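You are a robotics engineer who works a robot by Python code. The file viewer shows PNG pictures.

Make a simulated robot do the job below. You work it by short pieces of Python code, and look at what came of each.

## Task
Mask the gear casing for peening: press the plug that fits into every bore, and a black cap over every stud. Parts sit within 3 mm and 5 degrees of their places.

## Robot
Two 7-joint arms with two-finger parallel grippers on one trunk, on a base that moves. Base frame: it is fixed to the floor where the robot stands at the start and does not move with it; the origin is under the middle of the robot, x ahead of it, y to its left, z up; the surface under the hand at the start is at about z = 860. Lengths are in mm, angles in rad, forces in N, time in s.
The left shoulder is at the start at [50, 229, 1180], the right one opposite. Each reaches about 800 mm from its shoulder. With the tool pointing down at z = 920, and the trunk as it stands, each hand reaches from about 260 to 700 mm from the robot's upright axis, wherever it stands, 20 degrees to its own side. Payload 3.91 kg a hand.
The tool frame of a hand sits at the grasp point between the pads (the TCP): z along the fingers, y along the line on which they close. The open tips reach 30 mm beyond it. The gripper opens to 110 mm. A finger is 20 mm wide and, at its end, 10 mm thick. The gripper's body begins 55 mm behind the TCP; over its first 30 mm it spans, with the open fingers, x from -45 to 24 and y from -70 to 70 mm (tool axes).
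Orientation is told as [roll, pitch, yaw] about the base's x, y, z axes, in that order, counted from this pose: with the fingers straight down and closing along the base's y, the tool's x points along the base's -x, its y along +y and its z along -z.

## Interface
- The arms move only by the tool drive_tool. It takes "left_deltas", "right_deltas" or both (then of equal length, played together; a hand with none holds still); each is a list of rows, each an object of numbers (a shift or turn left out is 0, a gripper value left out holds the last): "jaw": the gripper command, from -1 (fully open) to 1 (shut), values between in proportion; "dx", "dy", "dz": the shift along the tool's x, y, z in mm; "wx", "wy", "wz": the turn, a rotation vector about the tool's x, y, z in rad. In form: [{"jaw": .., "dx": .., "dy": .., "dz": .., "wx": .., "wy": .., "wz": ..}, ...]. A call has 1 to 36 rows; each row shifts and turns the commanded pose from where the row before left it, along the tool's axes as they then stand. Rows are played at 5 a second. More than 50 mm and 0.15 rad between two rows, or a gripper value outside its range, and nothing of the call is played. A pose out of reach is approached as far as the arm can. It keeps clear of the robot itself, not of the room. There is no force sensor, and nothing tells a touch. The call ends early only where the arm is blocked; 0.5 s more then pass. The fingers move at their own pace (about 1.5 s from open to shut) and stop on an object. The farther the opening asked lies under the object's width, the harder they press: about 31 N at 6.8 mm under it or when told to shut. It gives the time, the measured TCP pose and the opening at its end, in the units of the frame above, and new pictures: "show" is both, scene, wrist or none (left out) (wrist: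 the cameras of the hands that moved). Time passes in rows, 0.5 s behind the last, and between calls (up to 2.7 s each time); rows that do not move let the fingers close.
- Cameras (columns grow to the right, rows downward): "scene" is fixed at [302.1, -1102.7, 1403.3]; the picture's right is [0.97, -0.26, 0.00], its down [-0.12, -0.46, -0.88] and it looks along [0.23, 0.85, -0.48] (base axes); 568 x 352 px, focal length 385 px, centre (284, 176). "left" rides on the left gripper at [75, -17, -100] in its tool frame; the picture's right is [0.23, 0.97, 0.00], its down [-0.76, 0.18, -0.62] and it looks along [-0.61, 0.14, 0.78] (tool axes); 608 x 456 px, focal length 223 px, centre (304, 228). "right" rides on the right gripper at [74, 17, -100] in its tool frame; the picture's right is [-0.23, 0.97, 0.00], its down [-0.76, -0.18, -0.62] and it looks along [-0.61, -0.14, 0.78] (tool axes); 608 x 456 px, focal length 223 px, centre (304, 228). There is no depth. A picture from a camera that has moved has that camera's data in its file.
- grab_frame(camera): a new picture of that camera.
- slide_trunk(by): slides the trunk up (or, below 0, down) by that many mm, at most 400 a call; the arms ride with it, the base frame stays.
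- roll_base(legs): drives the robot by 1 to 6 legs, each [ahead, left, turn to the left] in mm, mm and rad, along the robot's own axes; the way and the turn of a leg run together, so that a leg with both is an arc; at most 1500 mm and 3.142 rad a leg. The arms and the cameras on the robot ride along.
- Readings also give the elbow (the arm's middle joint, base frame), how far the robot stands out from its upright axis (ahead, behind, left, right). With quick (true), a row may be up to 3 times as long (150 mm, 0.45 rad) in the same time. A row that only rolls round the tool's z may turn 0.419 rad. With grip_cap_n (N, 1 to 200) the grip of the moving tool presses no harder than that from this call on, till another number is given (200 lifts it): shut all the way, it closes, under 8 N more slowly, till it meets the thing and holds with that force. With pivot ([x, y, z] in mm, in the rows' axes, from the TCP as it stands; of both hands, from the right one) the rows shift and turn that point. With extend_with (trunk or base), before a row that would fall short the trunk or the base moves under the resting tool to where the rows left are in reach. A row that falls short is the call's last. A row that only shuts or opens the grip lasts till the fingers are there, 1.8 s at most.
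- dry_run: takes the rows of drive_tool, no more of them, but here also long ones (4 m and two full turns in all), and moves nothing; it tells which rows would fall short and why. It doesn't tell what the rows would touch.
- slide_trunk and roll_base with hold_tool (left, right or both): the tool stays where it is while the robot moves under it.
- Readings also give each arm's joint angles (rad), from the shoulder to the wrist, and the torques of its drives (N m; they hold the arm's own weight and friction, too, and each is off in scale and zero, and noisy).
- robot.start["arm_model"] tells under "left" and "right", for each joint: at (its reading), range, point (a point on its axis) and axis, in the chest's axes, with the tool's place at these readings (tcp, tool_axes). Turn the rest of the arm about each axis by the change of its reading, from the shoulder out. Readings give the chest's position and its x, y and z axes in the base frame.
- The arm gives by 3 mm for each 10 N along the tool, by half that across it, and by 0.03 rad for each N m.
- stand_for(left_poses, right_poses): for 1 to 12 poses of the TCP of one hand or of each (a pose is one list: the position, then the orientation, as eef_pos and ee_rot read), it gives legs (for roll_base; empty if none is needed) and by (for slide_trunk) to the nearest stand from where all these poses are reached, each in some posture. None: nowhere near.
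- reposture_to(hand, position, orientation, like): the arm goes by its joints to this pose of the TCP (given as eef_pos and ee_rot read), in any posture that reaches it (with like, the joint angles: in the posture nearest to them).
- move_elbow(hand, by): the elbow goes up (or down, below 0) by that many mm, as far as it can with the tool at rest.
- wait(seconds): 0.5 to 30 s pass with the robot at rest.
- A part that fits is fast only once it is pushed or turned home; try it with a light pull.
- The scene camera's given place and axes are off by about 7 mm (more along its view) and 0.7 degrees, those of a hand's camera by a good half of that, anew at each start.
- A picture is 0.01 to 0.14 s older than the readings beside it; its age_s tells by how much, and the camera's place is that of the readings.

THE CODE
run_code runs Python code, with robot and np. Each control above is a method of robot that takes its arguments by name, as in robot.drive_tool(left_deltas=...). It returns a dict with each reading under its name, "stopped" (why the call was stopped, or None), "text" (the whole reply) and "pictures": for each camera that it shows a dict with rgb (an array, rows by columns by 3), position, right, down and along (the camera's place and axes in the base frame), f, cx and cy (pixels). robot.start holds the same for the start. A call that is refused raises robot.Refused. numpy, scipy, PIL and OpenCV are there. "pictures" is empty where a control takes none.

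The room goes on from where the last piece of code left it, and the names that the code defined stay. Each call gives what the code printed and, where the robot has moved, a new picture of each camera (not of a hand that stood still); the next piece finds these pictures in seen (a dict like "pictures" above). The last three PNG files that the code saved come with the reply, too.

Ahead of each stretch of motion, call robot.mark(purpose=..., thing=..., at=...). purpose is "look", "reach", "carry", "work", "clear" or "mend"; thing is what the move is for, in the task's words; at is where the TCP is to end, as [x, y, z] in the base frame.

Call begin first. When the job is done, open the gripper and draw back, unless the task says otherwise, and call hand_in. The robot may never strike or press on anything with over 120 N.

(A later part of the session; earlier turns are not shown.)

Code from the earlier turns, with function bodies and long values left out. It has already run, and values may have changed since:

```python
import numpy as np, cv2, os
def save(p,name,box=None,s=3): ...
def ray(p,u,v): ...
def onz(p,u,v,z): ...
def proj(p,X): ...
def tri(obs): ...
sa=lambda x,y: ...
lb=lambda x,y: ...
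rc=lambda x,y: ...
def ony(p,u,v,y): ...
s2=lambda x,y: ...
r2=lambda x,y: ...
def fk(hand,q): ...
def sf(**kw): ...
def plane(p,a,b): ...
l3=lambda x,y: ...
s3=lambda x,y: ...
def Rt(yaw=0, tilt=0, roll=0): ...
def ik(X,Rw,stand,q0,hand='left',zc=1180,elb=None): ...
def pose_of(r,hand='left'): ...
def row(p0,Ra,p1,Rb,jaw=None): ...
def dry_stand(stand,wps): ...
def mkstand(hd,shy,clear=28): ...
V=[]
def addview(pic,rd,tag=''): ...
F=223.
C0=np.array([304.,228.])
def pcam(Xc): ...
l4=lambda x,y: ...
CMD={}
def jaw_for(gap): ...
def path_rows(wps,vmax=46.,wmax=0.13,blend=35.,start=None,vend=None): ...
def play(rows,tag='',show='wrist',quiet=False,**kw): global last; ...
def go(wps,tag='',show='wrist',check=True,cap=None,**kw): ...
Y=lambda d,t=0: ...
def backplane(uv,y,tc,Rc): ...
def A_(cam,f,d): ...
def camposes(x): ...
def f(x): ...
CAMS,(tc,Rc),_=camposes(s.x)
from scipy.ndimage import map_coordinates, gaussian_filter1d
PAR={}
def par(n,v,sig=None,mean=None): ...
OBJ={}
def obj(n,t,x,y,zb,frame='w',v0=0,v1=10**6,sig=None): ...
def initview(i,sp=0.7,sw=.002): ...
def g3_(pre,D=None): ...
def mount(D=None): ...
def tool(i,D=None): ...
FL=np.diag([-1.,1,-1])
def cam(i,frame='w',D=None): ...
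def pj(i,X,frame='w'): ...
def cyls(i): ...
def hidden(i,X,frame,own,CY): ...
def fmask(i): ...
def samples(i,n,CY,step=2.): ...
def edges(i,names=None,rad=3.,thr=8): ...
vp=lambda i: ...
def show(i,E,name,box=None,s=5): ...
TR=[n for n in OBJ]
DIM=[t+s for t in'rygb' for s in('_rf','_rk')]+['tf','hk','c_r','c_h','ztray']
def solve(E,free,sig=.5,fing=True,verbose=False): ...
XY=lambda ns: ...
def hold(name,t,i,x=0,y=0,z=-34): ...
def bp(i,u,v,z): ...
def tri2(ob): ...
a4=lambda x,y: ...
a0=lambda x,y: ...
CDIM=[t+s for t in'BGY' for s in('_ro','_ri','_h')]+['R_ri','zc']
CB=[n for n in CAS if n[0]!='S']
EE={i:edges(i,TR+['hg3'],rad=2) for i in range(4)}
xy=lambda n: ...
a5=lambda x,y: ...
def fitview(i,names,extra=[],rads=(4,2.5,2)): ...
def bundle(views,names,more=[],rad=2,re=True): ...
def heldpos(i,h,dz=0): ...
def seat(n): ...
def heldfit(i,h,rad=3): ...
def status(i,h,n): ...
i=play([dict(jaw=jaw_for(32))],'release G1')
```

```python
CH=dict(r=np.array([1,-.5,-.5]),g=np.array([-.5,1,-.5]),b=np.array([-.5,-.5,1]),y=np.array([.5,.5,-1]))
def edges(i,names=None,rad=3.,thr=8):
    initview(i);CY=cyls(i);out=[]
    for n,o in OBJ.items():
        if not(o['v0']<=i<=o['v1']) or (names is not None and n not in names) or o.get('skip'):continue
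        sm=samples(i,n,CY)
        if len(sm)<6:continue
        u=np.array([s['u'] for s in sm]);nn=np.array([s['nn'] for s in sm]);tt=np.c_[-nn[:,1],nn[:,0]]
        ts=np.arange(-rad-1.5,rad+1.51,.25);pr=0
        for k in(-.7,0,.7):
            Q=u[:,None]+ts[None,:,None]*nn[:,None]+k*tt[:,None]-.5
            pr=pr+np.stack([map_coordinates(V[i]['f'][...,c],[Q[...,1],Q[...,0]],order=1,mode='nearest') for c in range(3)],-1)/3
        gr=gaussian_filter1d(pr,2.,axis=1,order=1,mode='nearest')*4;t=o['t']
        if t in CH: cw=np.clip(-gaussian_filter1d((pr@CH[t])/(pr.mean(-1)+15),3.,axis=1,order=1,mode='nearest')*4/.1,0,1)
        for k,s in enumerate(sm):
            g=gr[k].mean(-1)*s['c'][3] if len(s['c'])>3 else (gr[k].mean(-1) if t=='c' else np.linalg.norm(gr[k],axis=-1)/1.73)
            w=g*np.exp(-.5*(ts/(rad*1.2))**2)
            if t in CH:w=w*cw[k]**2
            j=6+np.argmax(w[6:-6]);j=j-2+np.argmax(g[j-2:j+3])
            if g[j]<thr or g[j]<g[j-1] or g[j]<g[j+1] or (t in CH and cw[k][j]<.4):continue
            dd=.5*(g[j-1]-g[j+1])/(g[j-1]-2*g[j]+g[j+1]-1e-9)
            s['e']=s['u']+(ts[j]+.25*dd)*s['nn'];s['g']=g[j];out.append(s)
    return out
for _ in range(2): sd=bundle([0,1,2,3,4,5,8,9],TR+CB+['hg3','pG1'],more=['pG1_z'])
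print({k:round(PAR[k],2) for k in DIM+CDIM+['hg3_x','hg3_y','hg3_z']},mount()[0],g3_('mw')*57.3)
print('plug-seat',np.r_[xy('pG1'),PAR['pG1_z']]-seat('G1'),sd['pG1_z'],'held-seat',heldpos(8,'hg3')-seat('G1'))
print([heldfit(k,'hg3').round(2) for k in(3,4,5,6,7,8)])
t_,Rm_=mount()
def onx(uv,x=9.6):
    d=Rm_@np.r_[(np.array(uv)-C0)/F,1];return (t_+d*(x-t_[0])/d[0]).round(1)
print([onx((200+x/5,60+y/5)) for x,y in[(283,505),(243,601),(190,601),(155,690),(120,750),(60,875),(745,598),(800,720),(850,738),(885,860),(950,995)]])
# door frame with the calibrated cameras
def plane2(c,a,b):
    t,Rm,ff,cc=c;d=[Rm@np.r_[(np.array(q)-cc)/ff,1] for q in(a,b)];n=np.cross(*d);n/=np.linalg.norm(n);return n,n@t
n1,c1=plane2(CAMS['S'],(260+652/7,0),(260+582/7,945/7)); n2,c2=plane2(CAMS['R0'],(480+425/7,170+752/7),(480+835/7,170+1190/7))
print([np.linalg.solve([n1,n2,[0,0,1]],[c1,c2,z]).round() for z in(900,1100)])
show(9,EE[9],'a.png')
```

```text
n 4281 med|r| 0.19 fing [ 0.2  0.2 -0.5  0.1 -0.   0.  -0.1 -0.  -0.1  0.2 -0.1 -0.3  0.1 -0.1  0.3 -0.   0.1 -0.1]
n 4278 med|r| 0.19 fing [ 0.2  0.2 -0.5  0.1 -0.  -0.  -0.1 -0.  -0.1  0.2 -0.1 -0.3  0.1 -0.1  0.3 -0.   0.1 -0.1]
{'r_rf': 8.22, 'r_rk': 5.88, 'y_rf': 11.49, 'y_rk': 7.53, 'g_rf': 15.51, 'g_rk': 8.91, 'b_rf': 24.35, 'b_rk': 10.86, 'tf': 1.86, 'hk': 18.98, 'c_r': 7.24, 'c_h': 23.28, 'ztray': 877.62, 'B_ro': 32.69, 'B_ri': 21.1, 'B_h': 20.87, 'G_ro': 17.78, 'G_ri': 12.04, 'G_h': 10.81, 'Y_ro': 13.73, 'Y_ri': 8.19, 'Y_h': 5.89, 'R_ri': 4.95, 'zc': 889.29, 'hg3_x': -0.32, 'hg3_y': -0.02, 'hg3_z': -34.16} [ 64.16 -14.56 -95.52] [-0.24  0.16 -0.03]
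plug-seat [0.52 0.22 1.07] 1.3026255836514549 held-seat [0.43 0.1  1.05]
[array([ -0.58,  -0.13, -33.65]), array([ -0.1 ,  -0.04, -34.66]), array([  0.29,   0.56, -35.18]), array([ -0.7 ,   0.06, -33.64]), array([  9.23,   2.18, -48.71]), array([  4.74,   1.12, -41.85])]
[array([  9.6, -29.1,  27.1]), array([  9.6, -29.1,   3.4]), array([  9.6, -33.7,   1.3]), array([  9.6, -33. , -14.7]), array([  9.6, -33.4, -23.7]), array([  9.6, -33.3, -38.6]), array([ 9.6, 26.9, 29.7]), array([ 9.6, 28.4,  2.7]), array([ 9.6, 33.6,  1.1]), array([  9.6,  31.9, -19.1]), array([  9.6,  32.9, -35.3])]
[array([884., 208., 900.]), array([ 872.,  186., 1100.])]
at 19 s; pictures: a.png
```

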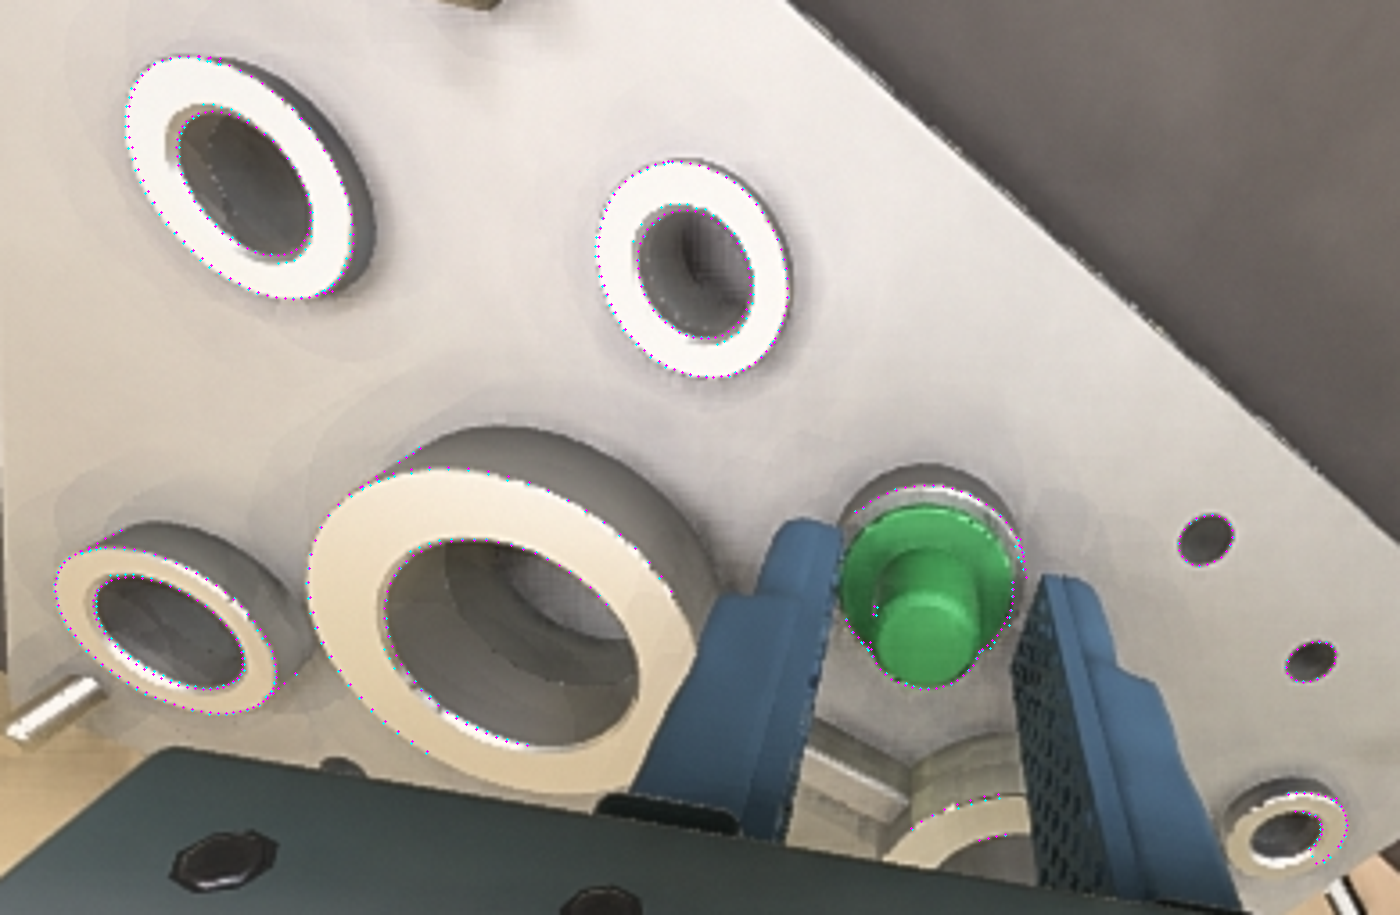

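```python
OPEN=dict(r=22,y=26,g=30,b=34,c=26)
def clearance(n,t,yaw,extra=[],zt=None,own=None):
    s=seat(n) if n[0].isupper() else np.r_[xy(n),PAR['ztray']];zt=s[2]+(zt or 3.5);g=OPEN[t]/2;best=(99,'')
    c,sn=np.cos(np.radians(yaw)),np.sin(np.radians(yaw))
    for m,fr,cx,cy,r,z0,z1 in cyls(len(V)+1)+extra:
        if fr!='w' or m in(n,'p'+n):continue
        dx,dy=cx-s[0],cy-s[1];u,v=abs(c*dx+sn*dy),abs(-sn*dx+c*dy)
        for th,zb in((10,zt),(15,zt+26)):
            if z1>zb-1:
                dd=np.hypot(max(u-10,0),max(g-v,v-g-th,0))-r
                if dd<best[0]:best=(round(dd,1),m)
    return best
allp=[]
for n in CB:
    s=seat(n);t=n[0].lower();allp+=[('p'+n,'w',s[0],s[1],PAR[t+'_rf'],s[2],s[2]+2),('p'+n,'w',s[0],s[1],PAR[t+'_rk'],s[2],s[2]+20)]
for n in CB+['S1','S2','S3','S4','S5','S6']:
    t='c' if n[0]=='S' else n[0].lower()
    print(n,[(yw,float(clearance(n,t,yw,allp,8 if t=='c' else None)[0])) for yw in(-20,0,10,20,30,45,60)])
for n in TR:
    if n!='g3':print(n,[(yw,float(clearance(n,n[0],yw)[0])) for yw in(-60,-45,-30,-15,0)])

def trayfeat(): return [n for n in TR if OBJ[n]['v1']>=len(V)-1]
def casfeat(): return CB+[n for n in OBJ if n[0]=='p']
GZ=dict(r=34,y=34,g=34,b=34,c=38)
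def to_part(n,yaw,via=None,release=True,tilt=0,up=975,thing=None):
    """let go (if holding), rise, and go to just above part n"""
    t=n[0];tgt=np.r_[xy(n),PAR['ztray']+GZ[t]];j=jaw_for(OPEN[t])
    robot.mark(purpose='reach',thing=NAME[t],at=tgt.round(1).tolist())
    p=CMD['p'];hov=tgt+[0,0,30]
    w=[(np.r_[p[:2],max(up,p[2])+10],None,None)]+[(np.r_[v_,up+12],Y(y_,tilt),j) for v_,y_ in(via or [])]+[(np.r_[hov[:2],up],Y(yaw,tilt),j),(hov,None,j)]
    i=go(w,'hover '+n,blend=[22]+[150]*len(via or [])+[30])
    fitview(i,trayfeat());return i
NAME=dict(r='red plug',y='yellow plug',g='green plug',b='blue plug',c='black cap')
def grip(n,i):
    t=n[0];E=edges(i,[n],rad=2.5);old=xy(n);solve(E,XY([n]),fing=False)
    d=np.r_[xy(n),PAR['ztray']+GZ[t]]-tool(i)[0];print('  part moved',(xy(n)-old).round(2),'n',len(E),'correction',d.round(2))
    assert np.hypot(*d[:2])<5 and len(E)>15
    p0=CMD['p'].copy()
    k=play(path_rows([(p0+[d[0],d[1],-8],None),(p0+d,None)],vmax=22,blend=4)+[dict(jaw=1.)],'grip '+n)
    OBJ[n]['v1']=k-1;h='h'+n;hold(h,t,k,0,0,-GZ[t])
    fitview(k,trayfeat());PAR[h+'_z']=PAR['ztray']-tool(k)[0][2]
    for r_ in(4,2):
        E=edges(k,[h],rad=r_);solve(E,XY([h]),fing=False)
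    EE[k]+=E
    print('  held',[round(PAR[h+'_'+a],2) for a in'xyz'],'n',len(E),'tool-target',(tool(k)[0]-np.r_[xy(n),PAR['ztray']+GZ[t]]).round(2))
    return k
def carry(n,b,yaw,via=None,up=990,tilt=0,above=22):
    t=n[0];h='h'+n;Rw=Y(yaw,tilt);tgt=seat(b)-Rw@FL@np.array([PAR[h+'_'+a] for a in'xyz'])
    robot.mark(purpose='carry',thing=NAME[t],at=tgt.round(1).tolist())
    p=CMD['p'];hov=tgt+[0,0,above]
    w=[(np.r_[p[:2],up],None)]+[(np.r_[v_,up+8],Y(y_,tilt)) for v_,y_ in(via or [])]+[(np.r_[hov[:2],max(up,hov[2]+15)],Rw),(hov,None)]
    i=go(w,'hover '+b,blend=[38]+[150]*len(via or [])+[22])
    fitview(i,casfeat());was=xy(h);E=edges(i,[h],rad=2.5);solve(E,XY([h]),fing=False);EE[i]+=E
    print('  in hand: change',(xy(h)-was).round(2),'n',len(E),'med',np.median([abs(e['r']) for e in EE[i]]).round(2),'to go',(seat(b)-heldpos(i,h)).round(2))
    return i
BIAS=np.array([.3,.1,0.8])
def press(n,b,i,over=8.,pull=2.,bias=None):
    t=n[0];h='h'+n;d=seat(b)+(BIAS if bias is None else bias)-heldpos(i,h);p0=CMD['p'].copy();off=tool(i)[0]-p0
    assert np.hypot(*d[:2])<5
    robot.mark(purpose='work',thing=NAME[t],at=(tool(i)[0]+d).round(1).tolist())
    W=[p0+[d[0],d[1],-3]];L_=-d[2]-3;m=int(np.ceil(L_/7))
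    W+=[p0+[d[0],d[1],-3-L_*(k+1)/m] for k in range(m)]+[p0+d-[0,0,z] for z in(over*.55,over,over,over*.4,-pull)]
    rows=[];pp=p0
    for w in W:rows.append(row(pp,CMD['R'],w,CMD['R']));pp=w
    k=play(rows,'press+pull '+b)
    fitview(k,casfeat());hx=xy(h).copy();E=edges(k,[h],rad=1.5);solve(E,XY([h]),fing=False);ch=xy(h)-hx;PAR[h+'_x'],PAR[h+'_y']=hx
    print('  part-seat',(heldpos(k,h)-seat(b)).round(2),'pull stretch',(tool(k)[0]-CMD['p']-off).round(2),'in-hand change',ch.round(2))
    return k
def release(n,b):
    t=n[0];robot.mark(purpose='clear',thing=NAME[t],at=CMD['p'].round(1).tolist())
    play([dict(jaw=jaw_for(OPEN[t]))],'release '+b,show='none',quiet=True)
    OBJ['h'+n]['v1']=len(V)-1;par('p'+b+'_z',seat(b)[2]+.5);obj('p'+b,t,*xy(b),'p'+b+'_z',v0=len(V))
```

```text
B1 [(-20, 33.9), (0, 34.8), (10, 32.8), (20, 32.0), (30, 32.8), (45, 33.6), (60, 32.0)]
B2 [(-20, 28.8), (0, 30.6), (10, 30.6), (20, 29.3), (30, 29.7), (45, 31.0), (60, 29.4)]
G1 [(-20, 17.2), (0, 17.3), (10, 15.1), (20, 14.1), (30, 14.3), (45, 15.9), (60, 14.3)]
G3 [(-20, 12.2), (0, 13.4), (10, 15.6), (20, 15.0), (30, 15.7), (45, 16.8), (60, 15.1)]
Y1 [(-20, 12.7), (0, 12.7), (10, 14.4), (20, 17.1), (30, 16.9), (45, 14.9), (60, 16.4)]
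Y2 [(-20, 13.3), (0, 11.7), (10, 11.4), (20, 13.0), (30, 16.1), (45, 13.6), (60, 10.6)]
Y3 [(-20, 14.3), (0, 10.2), (10, 8.4), (20, 7.8), (30, 8.5), (45, 9.9), (60, 8.1)]
Y4 [(-20, 7.5), (0, 8.2), (10, 10.3), (20, 13.3), (30, 16.9), (45, 21.6), (60, 20.7)]
R1 [(-20, 10.5), (0, 11.5), (10, 10.3), (20, 9.5), (30, 10.3), (45, 13.7), (60, 11.9)]
R2 [(-20, 8.3), (0, 10.9), (10, 10.3), (20, 9.5), (30, 10.3), (45, 14.3), (60, 19.3)]
G2 [(-20, 10.5), (0, 12.3), (10, 10.6), (20, 10.1), (30, 11.0), (45, 11.4), (60, 10.2)]
R5 [(-20, 2.4), (0, 4.5), (10, 7.3), (20, 8.0), (30, 7.3), (45, 9.7), (60, 14.5)]
R3 [(-20, 5.9), (0, 7.3), (10, 7.9), (20, 7.4), (30, 6.0), (45, 6.5), (60, 11.0)]
R4 [(-20, 7.4), (0, 9.5), (10, 9.3), (20, 8.0), (30, 7.3), (45, 9.7), (60, 11.1)]
S1 [(-20, 9.8), (0, 11.5), (10, 10.6), (20, 9.4), (30, 10.3), (45, 14.6), (60, 19.6)]
S2 [(-20, 5.8), (0, 4.2), (10, 3.9), (20, 5.5), (30, 8.6), (45, 7.4), (60, 8.9)]
S3 [(-20, 17.1), (0, 15.8), (10, 17.2), (20, 17.6), (30, 14.7), (45, 11.6), (60, 11.8)]
S4 [(-20, 15.7), (0, 10.6), (10, 6.9), (20, 3.3), (30, 0.7), (45, -0.4), (60, 1.4)]
S5 [(-20, 2.7), (0, 3.4), (10, 4.0), (20, 3.5), (30, 2.2), (45, 3.6), (60, 9.1)]
S6 [(-20, 9.3), (0, 16.5), (10, 19.5), (20, 21.9), (30, 23.8), (45, 20.0), (60, 15.4)]
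b1 [(-60, 21.9), (-45, 15.9), (-30, 9.7), (-15, 6.9), (0, 8.5)]
b2 [(-60, 14.4), (-45, 8.8), (-30, 7.4), (-15, 9.0), (0, 7.8)]
c1 [(-60, 52.5), (-45, 50.7), (-30, 51.3), (-15, 54.2), (0, 58.9)]
c2 [(-60, 52.5), (-45, 50.7), (-30, 51.3), (-15, 54.2), (0, 58.9)]
c3 [(-60, 56.4), (-45, 56.9), (-30, 59.7), (-15, 64.3), (0, 66.9)]
c4 [(-60, 17.6), (-45, 22.2), (-30, 24.2), (-15, 23.0), (0, 18.9)]
c5 [(-60, 42.2), (-45, 46.3), (-30, 51.9), (-15, 56.0), (0, 53.7)]
c6 [(-60, 11.6), (-45, 7.9), (-30, 7.7), (-15, 7.1), (0, 8.2)]
g1 [(-60, 19.3), (-45, 24.0), (-30, 24.2), (-15, 25.0), (0, 20.6)]
g2 [(-60, 24.4), (-45, 25.7), (-30, 23.9), (-15, 24.6), (0, 25.9)]
r1 [(-60, 26.5), (-45, 22.5), (-30, 20.9), (-15, 22.2), (0, 23.1)]
r2 [(-60, 26.3), (-45, 22.4), (-30, 20.9), (-15, 22.2), (0, 23.0)]
r3 [(-60, 26.3), (-45, 22.4), (-30, 20.9), (-15, 22.1), (0, 23.0)]
r4 [(-60, 26.2), (-45, 22.3), (-30, 20.8), (-15, 22.1), (0, 22.9)]
r5 [(-60, 26.2), (-45, 22.3), (-30, 20.8), (-15, 22.2), (0, 22.9)]
y1 [(-60, 31.7), (-45, 27.4), (-30, 25.4), (-15, 26.3), (0, 27.3)]
y2 [(-60, 31.7), (-45, 27.4), (-30, 25.4), (-15, 26.3), (0, 27.3)]
y3 [(-60, 31.6), (-45, 27.3), (-30, 25.5), (-15, 26.5), (0, 27.3)]
y4 [(-60, 31.6), (-45, 27.3), (-30, 25.5), (-15, 26.5), (0, 27.3)]
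at 19 s; pictures: none, as the robot has not moved
```

```python
i=to_part('g2',-30,via=[((660,-300),-5)])
k=grip('g2',i)
i=carry('g2','G2',10,via=[((690,-350),-12)])
show(i,EE[i],'a.png');show(k,EE[k],'b.png')
```

```text
[hover g2] view 10 t=23.4 n=19 stopped=None cmd [ 607.3 -646.6  941.6] meas-cmd [-0.1 -1.1 -2.2] drot(mrad) [1. 3. 3.] gap 30.6 q [1.559, 0.752, -1.738, 1.101, -1.496, 1.408, -2.286] chestz 1181.8
  part moved [-0.    0.08] n 70 correction [ -0.16   1.71 -27.15]
[grip g2] view 11 t=25.0 n=5 stopped=None cmd [ 607.2 -644.9  914.5] meas-cmd [-0.8  0.6 -0.5] drot(mrad) [-0.  1.  3.] gap 16.5 q [1.513, 0.75, -1.744, 1.096, -1.508, 1.361, -2.29] chestz 1181.8
  held [0.7, -0.26, np.float64(-35.88)] n 25 tool-target [-0.07  1.14  1.88]
[hover G2] view 12 t=29.1 n=18 stopped=None cmd [742.8 -71.2 958. ] meas-cmd [-0.8  0.6 -0.7] drot(mrad) [1. 5. 2.] gap 16.5 q [1.745, 1.944, -1.737, 1.124, -1.627, 1.545, -2.747] chestz 1176.4
  in hand: change [-0.02  0.03] n 25 med 0.31 to go [  0.8   -0.9  -20.61]
at 29 s; pictures: scene, left, a.png, b.png
```

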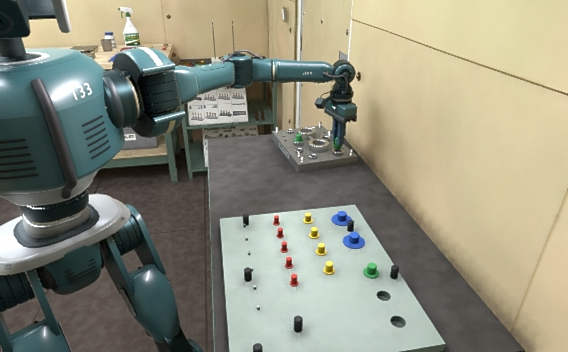

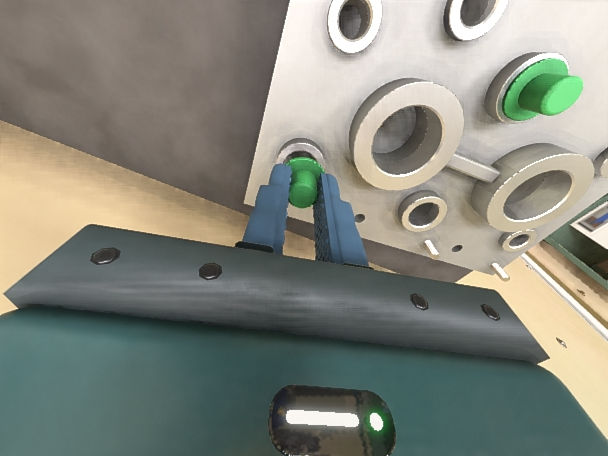

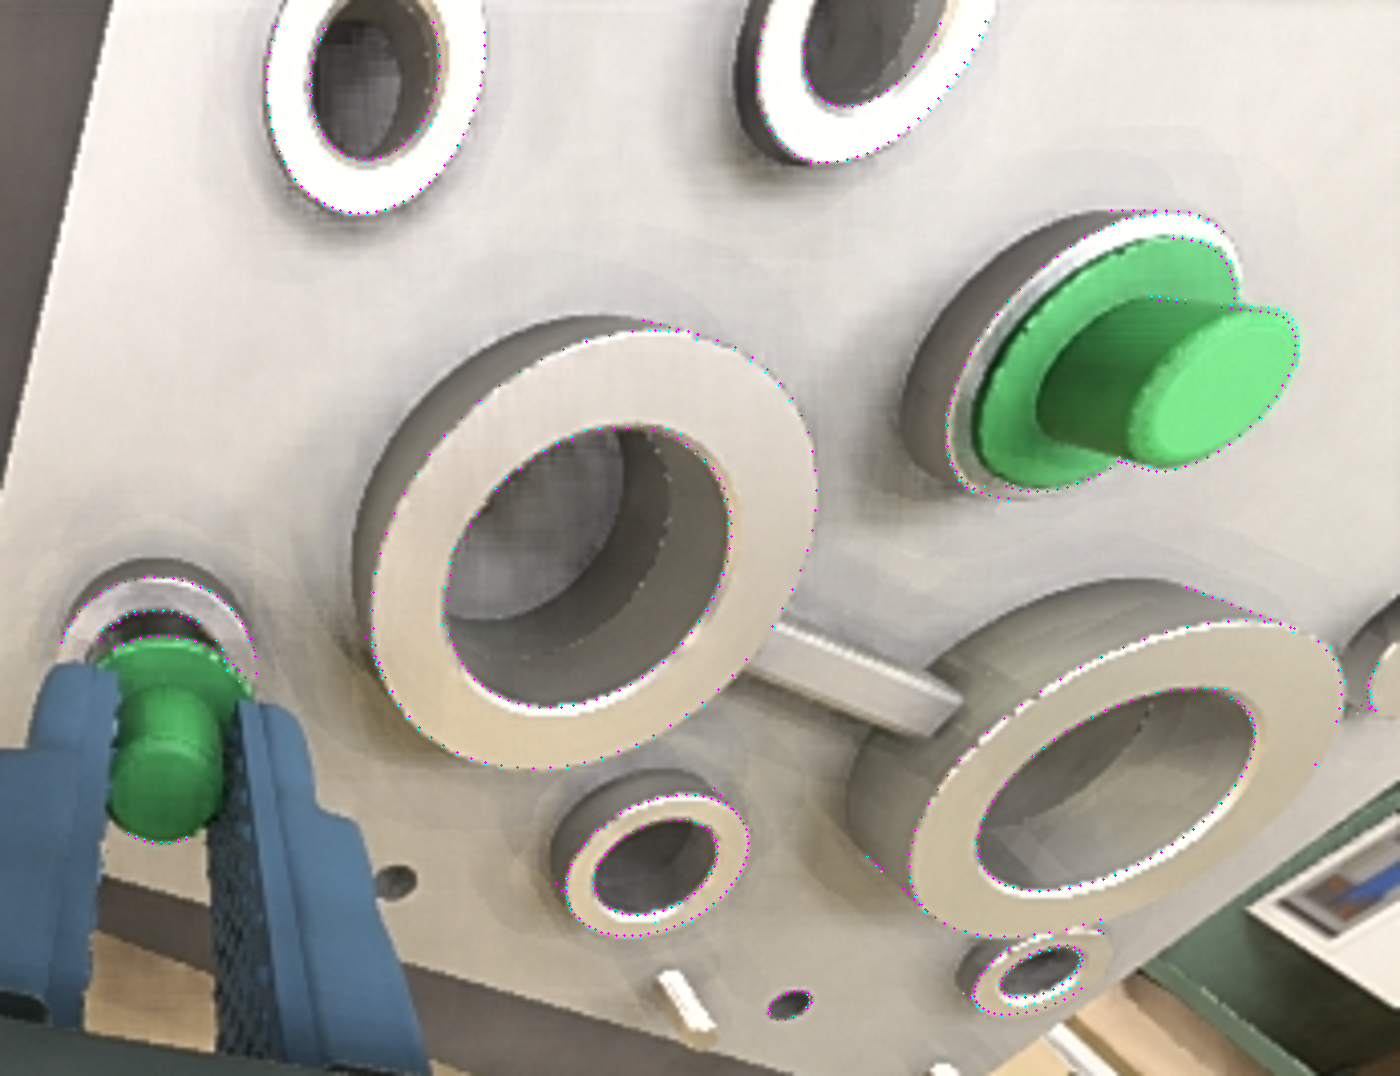

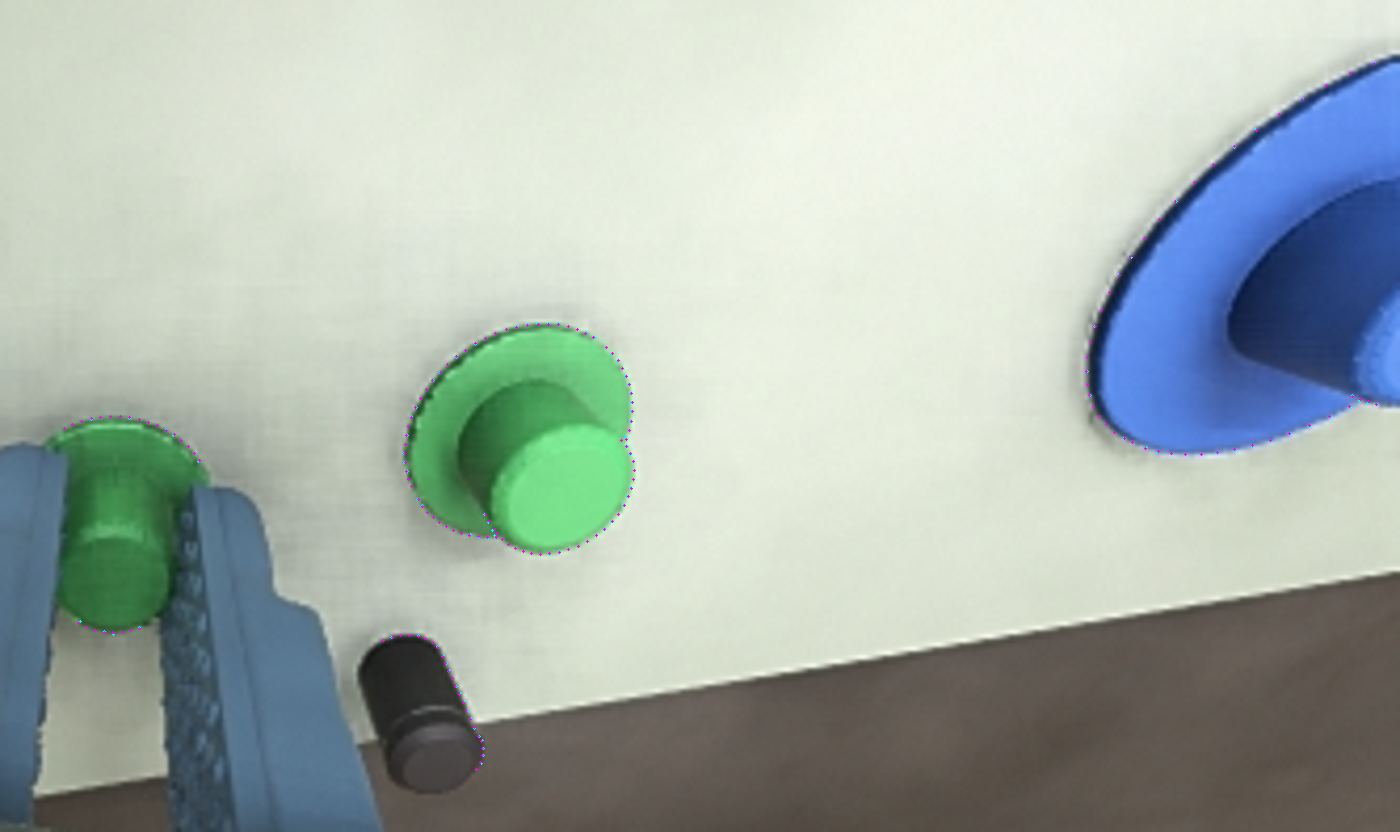

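```python
def refresh(i):
    g=robot.grab_frame(camera='left');pc=g['pictures']['left']
    v={k:V[i][k] for k in('p','R','gap','q','cp','cR')};v.update(rgb=pc['rgb'].copy(),pic=pc,tag=V[i]['tag']+' again');V.append(v);return len(V)-1,g
j,g=refresh(12);print(g['text'],g['taken'],V[12]['pic']['age_s'],V[j]['pic']['age_s'],V[12]['pic']['position'],V[j]['pic']['position'])
fitview(j,casfeat());print(tool(12)[0],tool(j)[0])
print([(k,V[k]['pic']['age_s']) for k in range(len(V))])
for _ in range(2): sd=bundle([0,1,2,3,4,5,8,9,10,11,j],TR+casfeat()+['hg3'],more=['pG1_z'])
print({k:round(PAR[k],2) for k in DIM+CDIM+['hg3_x','hg3_y','hg3_z']},mount()[0],g3_('mw')*57.3)
print('plug-seat',np.r_[xy('pG1'),PAR['pG1_z']]-seat('G1'),sd['pG1_z'],'held-seat',heldpos(8,'hg3')-seat('G1'))
for i_ in [0,1,2,3,4,5,8,9,10,11,j]:print(i_,g3_(f'v{i_}t'),g3_(f'v{i_}w')*1000,tool(i_)[0]-V[i_].get('cp',0),np.median([abs(e['r']) for e in EE[i_]]).round(2))
show(j,EE[j],'a.png')
```

```text
taken  0.032 0.032 [ 672.1 -102.1 1055.7] [ 672.1 -102.1 1055.7]
[742.08 -70.35 956.59] [742.08 -70.35 956.6 ]
[(0, 0.019), (1, 0.023), (2, 0.035), (3, 0.036), (4, 0.022), (5, 0.04), (6, 0.024), (7, 0.041), (8, 0.025), (9, 0.042), (10, 0.045), (11, 0.046), (12, 0.032), (13, 0.032)]
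n 5464 med|r| 0.19 fing [ 0.2  0.2 -0.5  0.1 -0.  -0.  -0.1 -0.  -0.1  0.2 -0.1 -0.3  0.1 -0.1  0.2 -0.   0.1 -0.1]
n 5549 med|r| 0.18 fing [ 0.2  0.2 -0.5  0.1 -0.  -0.  -0.1 -0.  -0.1  0.2 -0.1 -0.3  0.1 -0.1  0.2 -0.   0.1 -0.1]
{'r_rf': 8.21, 'r_rk': 5.89, 'y_rf': 11.48, 'y_rk': 7.53, 'g_rf': 15.45, 'g_rk': 8.91, 'b_rf': 24.41, 'b_rk': 10.94, 'tf': 1.88, 'hk': 18.93, 'c_r': 7.24, 'c_h': 23.21, 'ztray': 878.1, 'B_ro': 32.8, 'B_ri': 21.11, 'B_h': 20.77, 'G_ro': 17.8, 'G_ri': 12.07, 'G_h': 10.86, 'Y_ro': 13.73, 'Y_ri': 8.17, 'Y_h': 6.05, 'R_ri': 4.95, 'zc': 889.1, 'hg3_x': -0.52, 'hg3_y': -0.01, 'hg3_z': -33.86} [ 64.18 -14.4  -95.58] [-0.22  0.1  -0.04]
plug-seat [ 0.13 -0.1   1.71] 0.650145733763913 held-seat [ 0.19 -0.02  1.4 ]
0 [-0.32  0.39  0.9 ] [-2.22 -0.34 -0.22] [ 415.79  -26.5  1190.68] 0.15
1 [ 0.12 -0.2   0.04] [-2.5   0.91 -0.53] [ 207.08 -701.02 1189.54] 0.12
2 [ 0.17  0.51 -0.27] [ 0.1  -0.28  0.33] [-0.85 -0.41  0.56] 0.09
3 [-0.8   0.42 -0.65] [-0.97 -0.84 -0.16] [-0.72 -1.07  0.55] 0.12
4 [ 0.44 -0.36 -0.69] [-0.83  2.66 -0.65] [ 1.16 -0.13 -2.72] 0.2
5 [-0.42  0.15  0.17] [2.91 4.59 0.62] [ 0.25 -1.08 -1.27] 0.27
8 [-0.01 -0.3   0.24] [2.59 1.86 1.06] [ 0.67 -0.98 -3.25] 0.3
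9 [-0.06 -0.65  0.05] [1.35 2.23 1.31] [-0.47 -0.32 -1.34] 0.31
10 [ 0.45 -0.07 -0.16] [-1.97 -0.56  0.06] [-0.08 -1.61 -2.85] 0.09
11 [ 0.14 -0.42 -0.11] [-1.51 -0.02 -0.63] [-0.19 -0.42 -0.87] 0.08
13 [0.29 0.52 0.21] [-1.36 -2.15 -2.03] [-0.71  0.59 -1.34] 0.22
at 29 s; pictures: a.png
```

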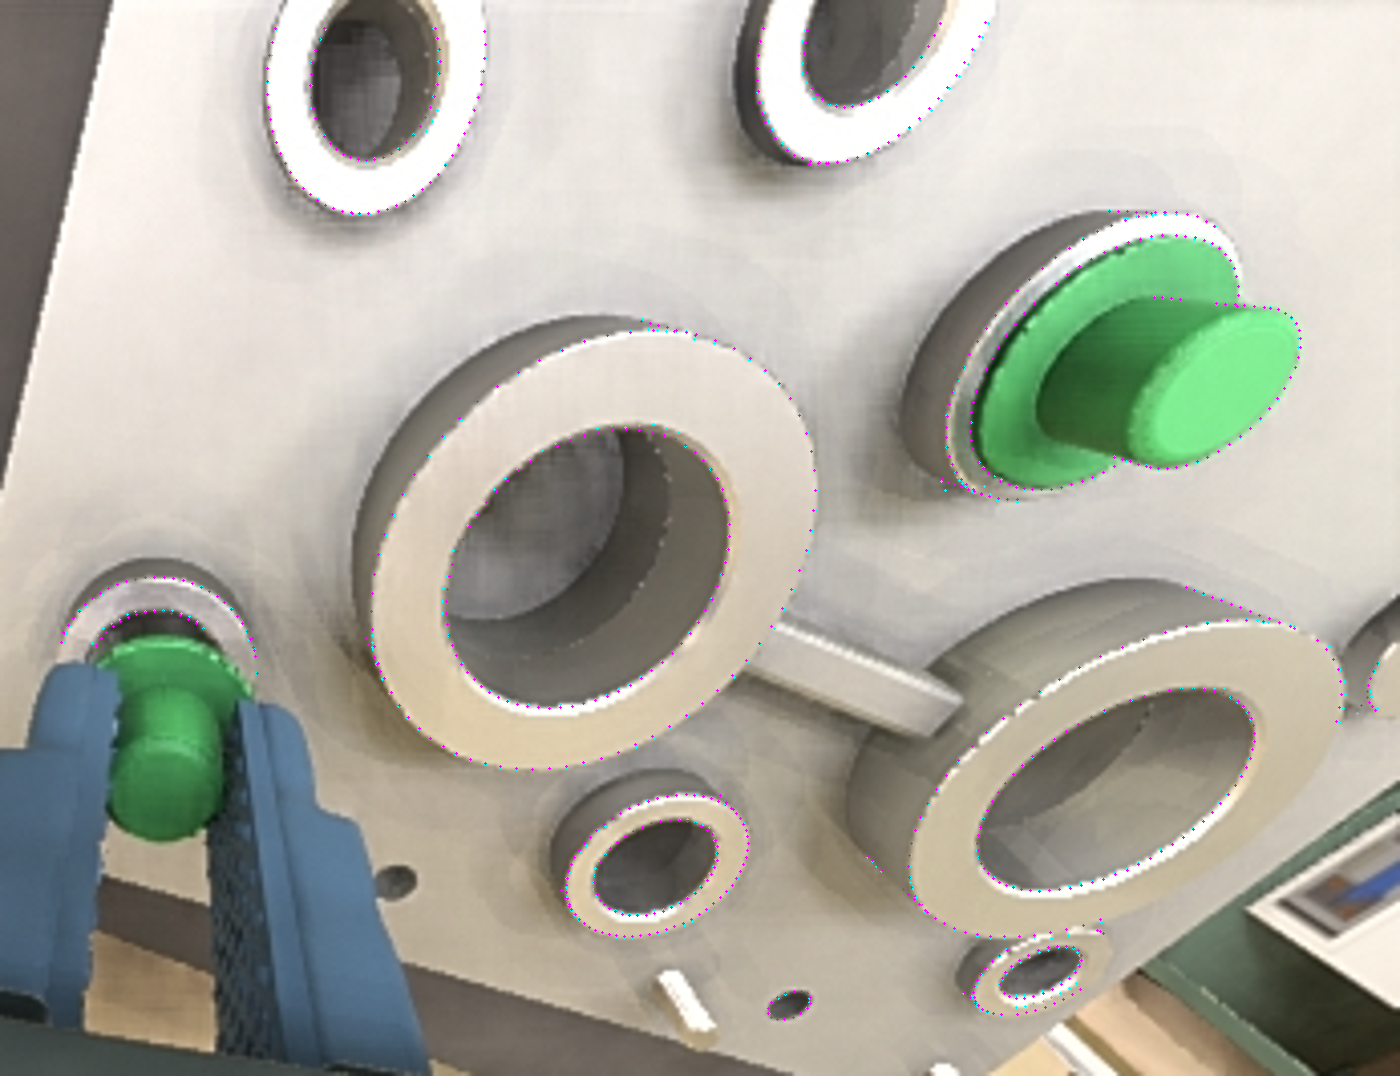

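```python
PAR['hg2_z']=PAR['ztray']-tool(11)[0][2]
E=edges(j,['hg2'],rad=2.5);solve(E,XY(['hg2']),fing=False);print([round(PAR['hg2_'+a],2) for a in'xyz'],seat('G2')-heldpos(j,'hg2'))
BIAS=np.array([.15,0,1.4])
k=press('g2','G2',j,over=10.5)
save(V[k],'a.png',(220,110,400,260),7)
```

```text
[0.49, -0.31, np.float64(-35.5)] [  0.96  -0.74 -21.19]
[press+pull G2] view 14 t=31.2 n=9 stopped=None cmd [743.9 -71.9 940.2] meas-cmd [-1.6  0.7 -2.6] drot(mrad) [ 2. -1.  0.] gap 16.5 q [1.775, 1.943, -1.815, 1.121, -1.616, 1.491, -2.744] chestz 1176.3
  part-seat [ 0.07 -0.29  1.05] pull stretch [-0.19 -0.36 -2.35] in-hand change [-0.02  0.43]
at 31 s; pictures: scene, left, a.png
```

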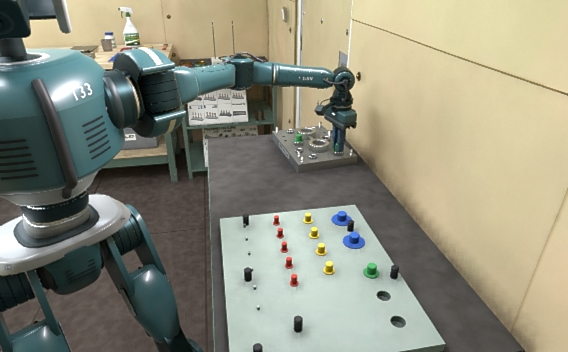

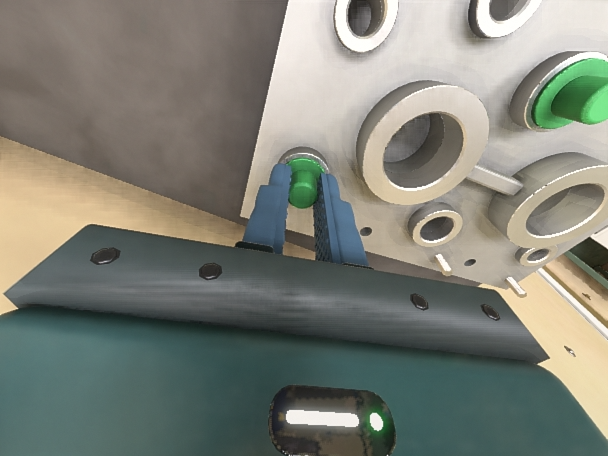

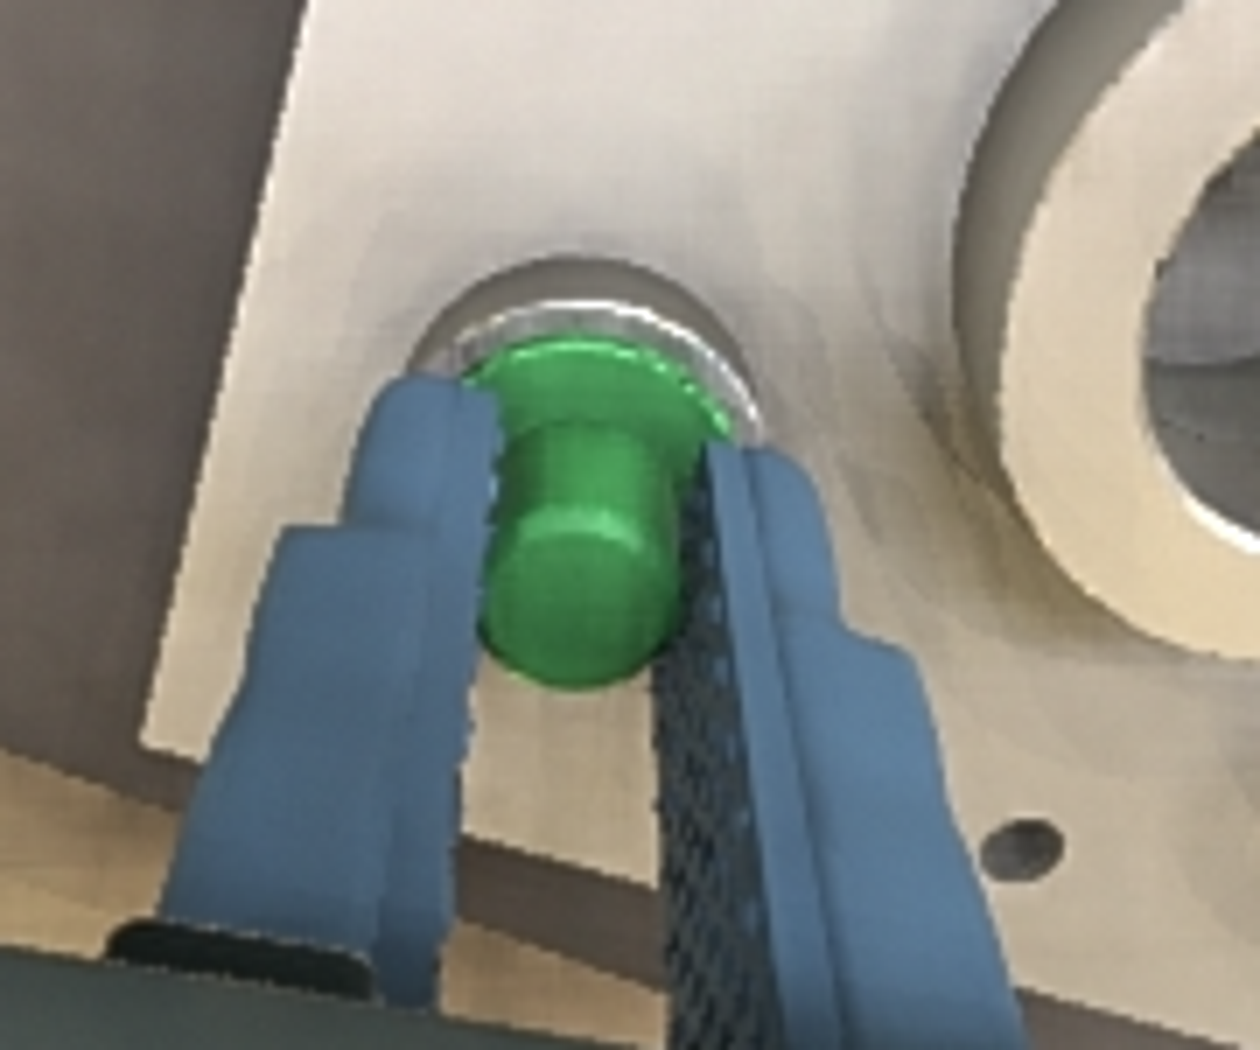

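```python
release('g2','G2')
i=to_part('g1',-30,via=[((690,-330),-10)])
k=grip('g1',i)
i=carry('g1','G3',20,via=[((690,-300),-5)])
show(i,EE[i],'a.png')
```

```text
[hover g1] view 15 t=35.5 n=16 stopped=None cmd [ 611.5 -586.9  942.1] meas-cmd [ 0.4 -3.5 -1.4] drot(mrad) [-1.  1. -0.] gap 30.5 q [1.593, 0.955, -1.775, 1.346, -1.517, 1.389, -2.248] chestz 1182.4
  part moved [-0.11 -0.04] n 71 correction [  0.34   2.62 -28.92]
[grip g1] view 16 t=37.0 n=5 stopped=None cmd [ 611.9 -584.2  913.2] meas-cmd [ 0.  -1.7 -0.4] drot(mrad) [-2. -1. -0.] gap 16.7 q [1.538, 0.955, -1.784, 1.337, -1.536, 1.328, -2.251] chestz 1182.4
  held [0.76, -0.18, np.float64(-34.37)] n 25 tool-target [-0.35  1.35  0.37]
[hover G3] view 17 t=41.2 n=19 stopped=None cmd [740.3  39.1 956.3] meas-cmd [ 1.2 -1.7  1.2] drot(mrad) [ 2.  3. -3.] gap 16.2 q [1.868, 1.943, -1.738, 0.747, -1.726, 1.569, -2.948] chestz 1181.2
  in hand: change [0.07 0.05] n 23 med 0.31 to go [ -0.46   1.73 -21.51]
at 41 s; pictures: scene, left, a.png
```

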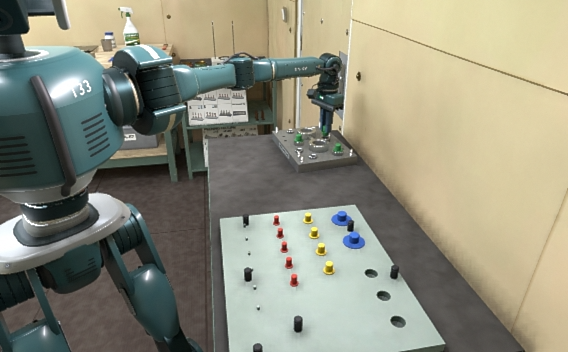

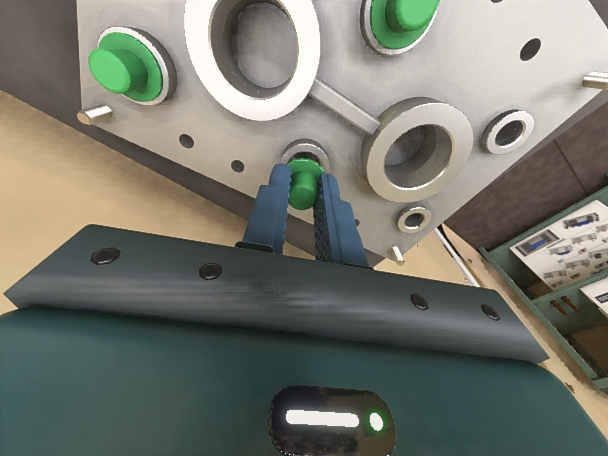

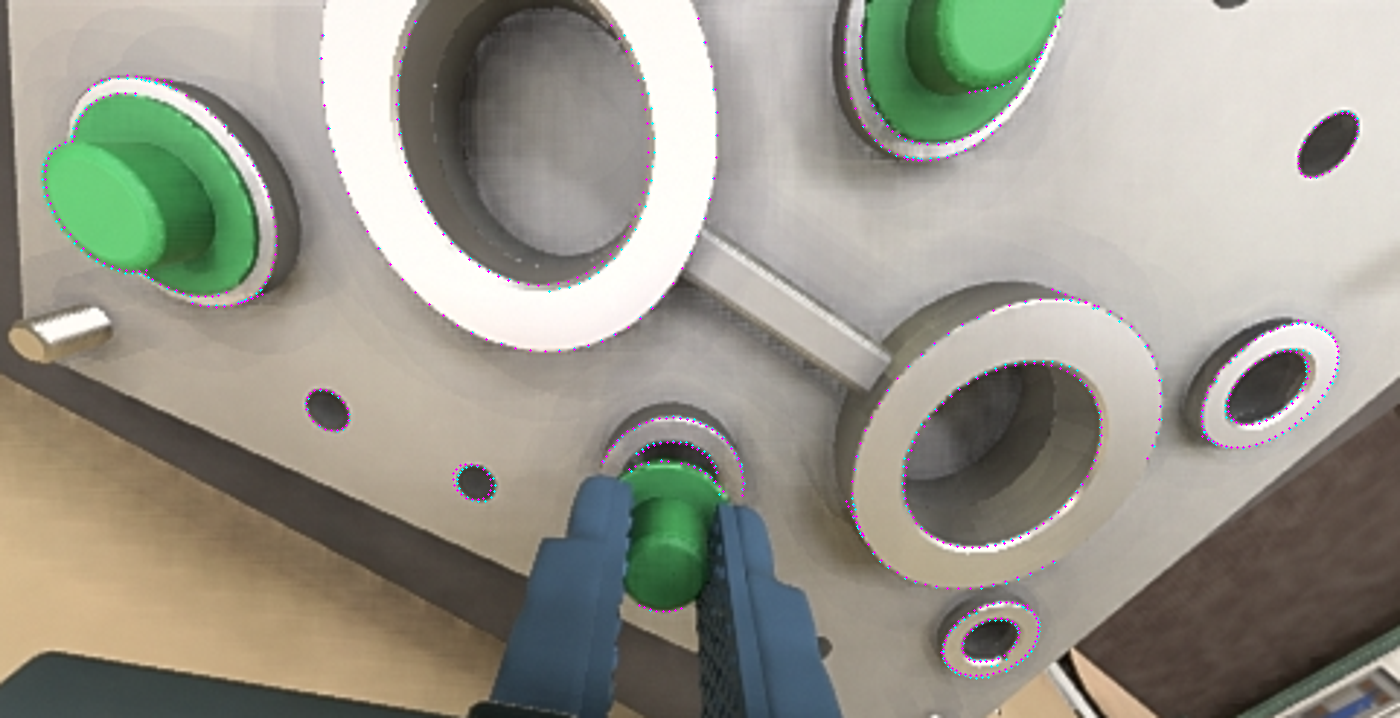

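```python
w=robot.wait(seconds=0.5)
j,g=refresh(i);V[j]['p'],V[j]['R']=pose_of(w)
fitview(j,casfeat());print(tool(i)[0]-CMD['p'],tool(j)[0]-CMD['p'],w['chest position'])
for _ in range(2): sd=bundle([0,1,2,3,4,5,8,9,10,11,13,14,15,16,j],TR+casfeat()+['hg3'],more=['pG1_z','pG2_z'])
for b in('G1','G2'):print('plug-seat',np.r_[xy('p'+b),PAR['p'+b+'_z']]-seat(b))
print(mount()[0],g3_('mw')*57.3,PAR['ztray'],PAR['zc'])
PAR['hg1_z']=PAR['ztray']-tool(16)[0][2]
E=edges(j,['hg1'],rad=2.5);solve(E,XY(['hg1']),fing=False);print([round(PAR['hg1_'+a],2) for a in'xyz'],seat('G3')-heldpos(j,'hg1'))
BIAS=np.array([.1,0,1.2])
k=press('g1','G3',j,over=9)
save(V[k],'a.png',(220,110,400,260),7)
```

```text
[ 0.63 -1.88 -0.48] [ 0.62 -2.13 -0.02] [17.1, -330.3, 1181.2]
n 7563 med|r| 0.19 fing [ 0.3  0.3 -0.4  0.2 -0.  -0.  -0.1 -0.  -0.1  0.2 -0.1 -0.3  0.1 -0.1  0.2 -0.   0.1 -0.1]
n 7551 med|r| 0.18 fing [ 0.3  0.3 -0.4  0.2 -0.  -0.  -0.1 -0.  -0.1  0.2 -0.1 -0.3  0.1 -0.1  0.2 -0.   0.1 -0.2]
plug-seat [0.1  0.02 1.48]
plug-seat [ 0.33 -0.29  1.04]
[ 64.38 -14.27 -95.56] [-0.28  0.04 -0.05] 877.8872608462235 889.3586929245306
[0.57, -0.32, np.float64(-33.95)] [ -0.21   2.26 -22.77]
[press+pull G3] view 19 t=43.8 n=9 stopped=None cmd [740.2  41.4 936.8] meas-cmd [-0.8 -0.9 -1.6] drot(mrad) [ 3. -4. -4.] gap 16.2 q [1.897, 1.946, -1.834, 0.733, -1.681, 1.506, -2.958] chestz 1180.8
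  part-seat [ 0.22 -0.16  1.1 ] pull stretch [-0.12 -0.2  -2.11] in-hand change [ 0.09 -0.02]
at 44 s; pictures: scene, left, a.png
```

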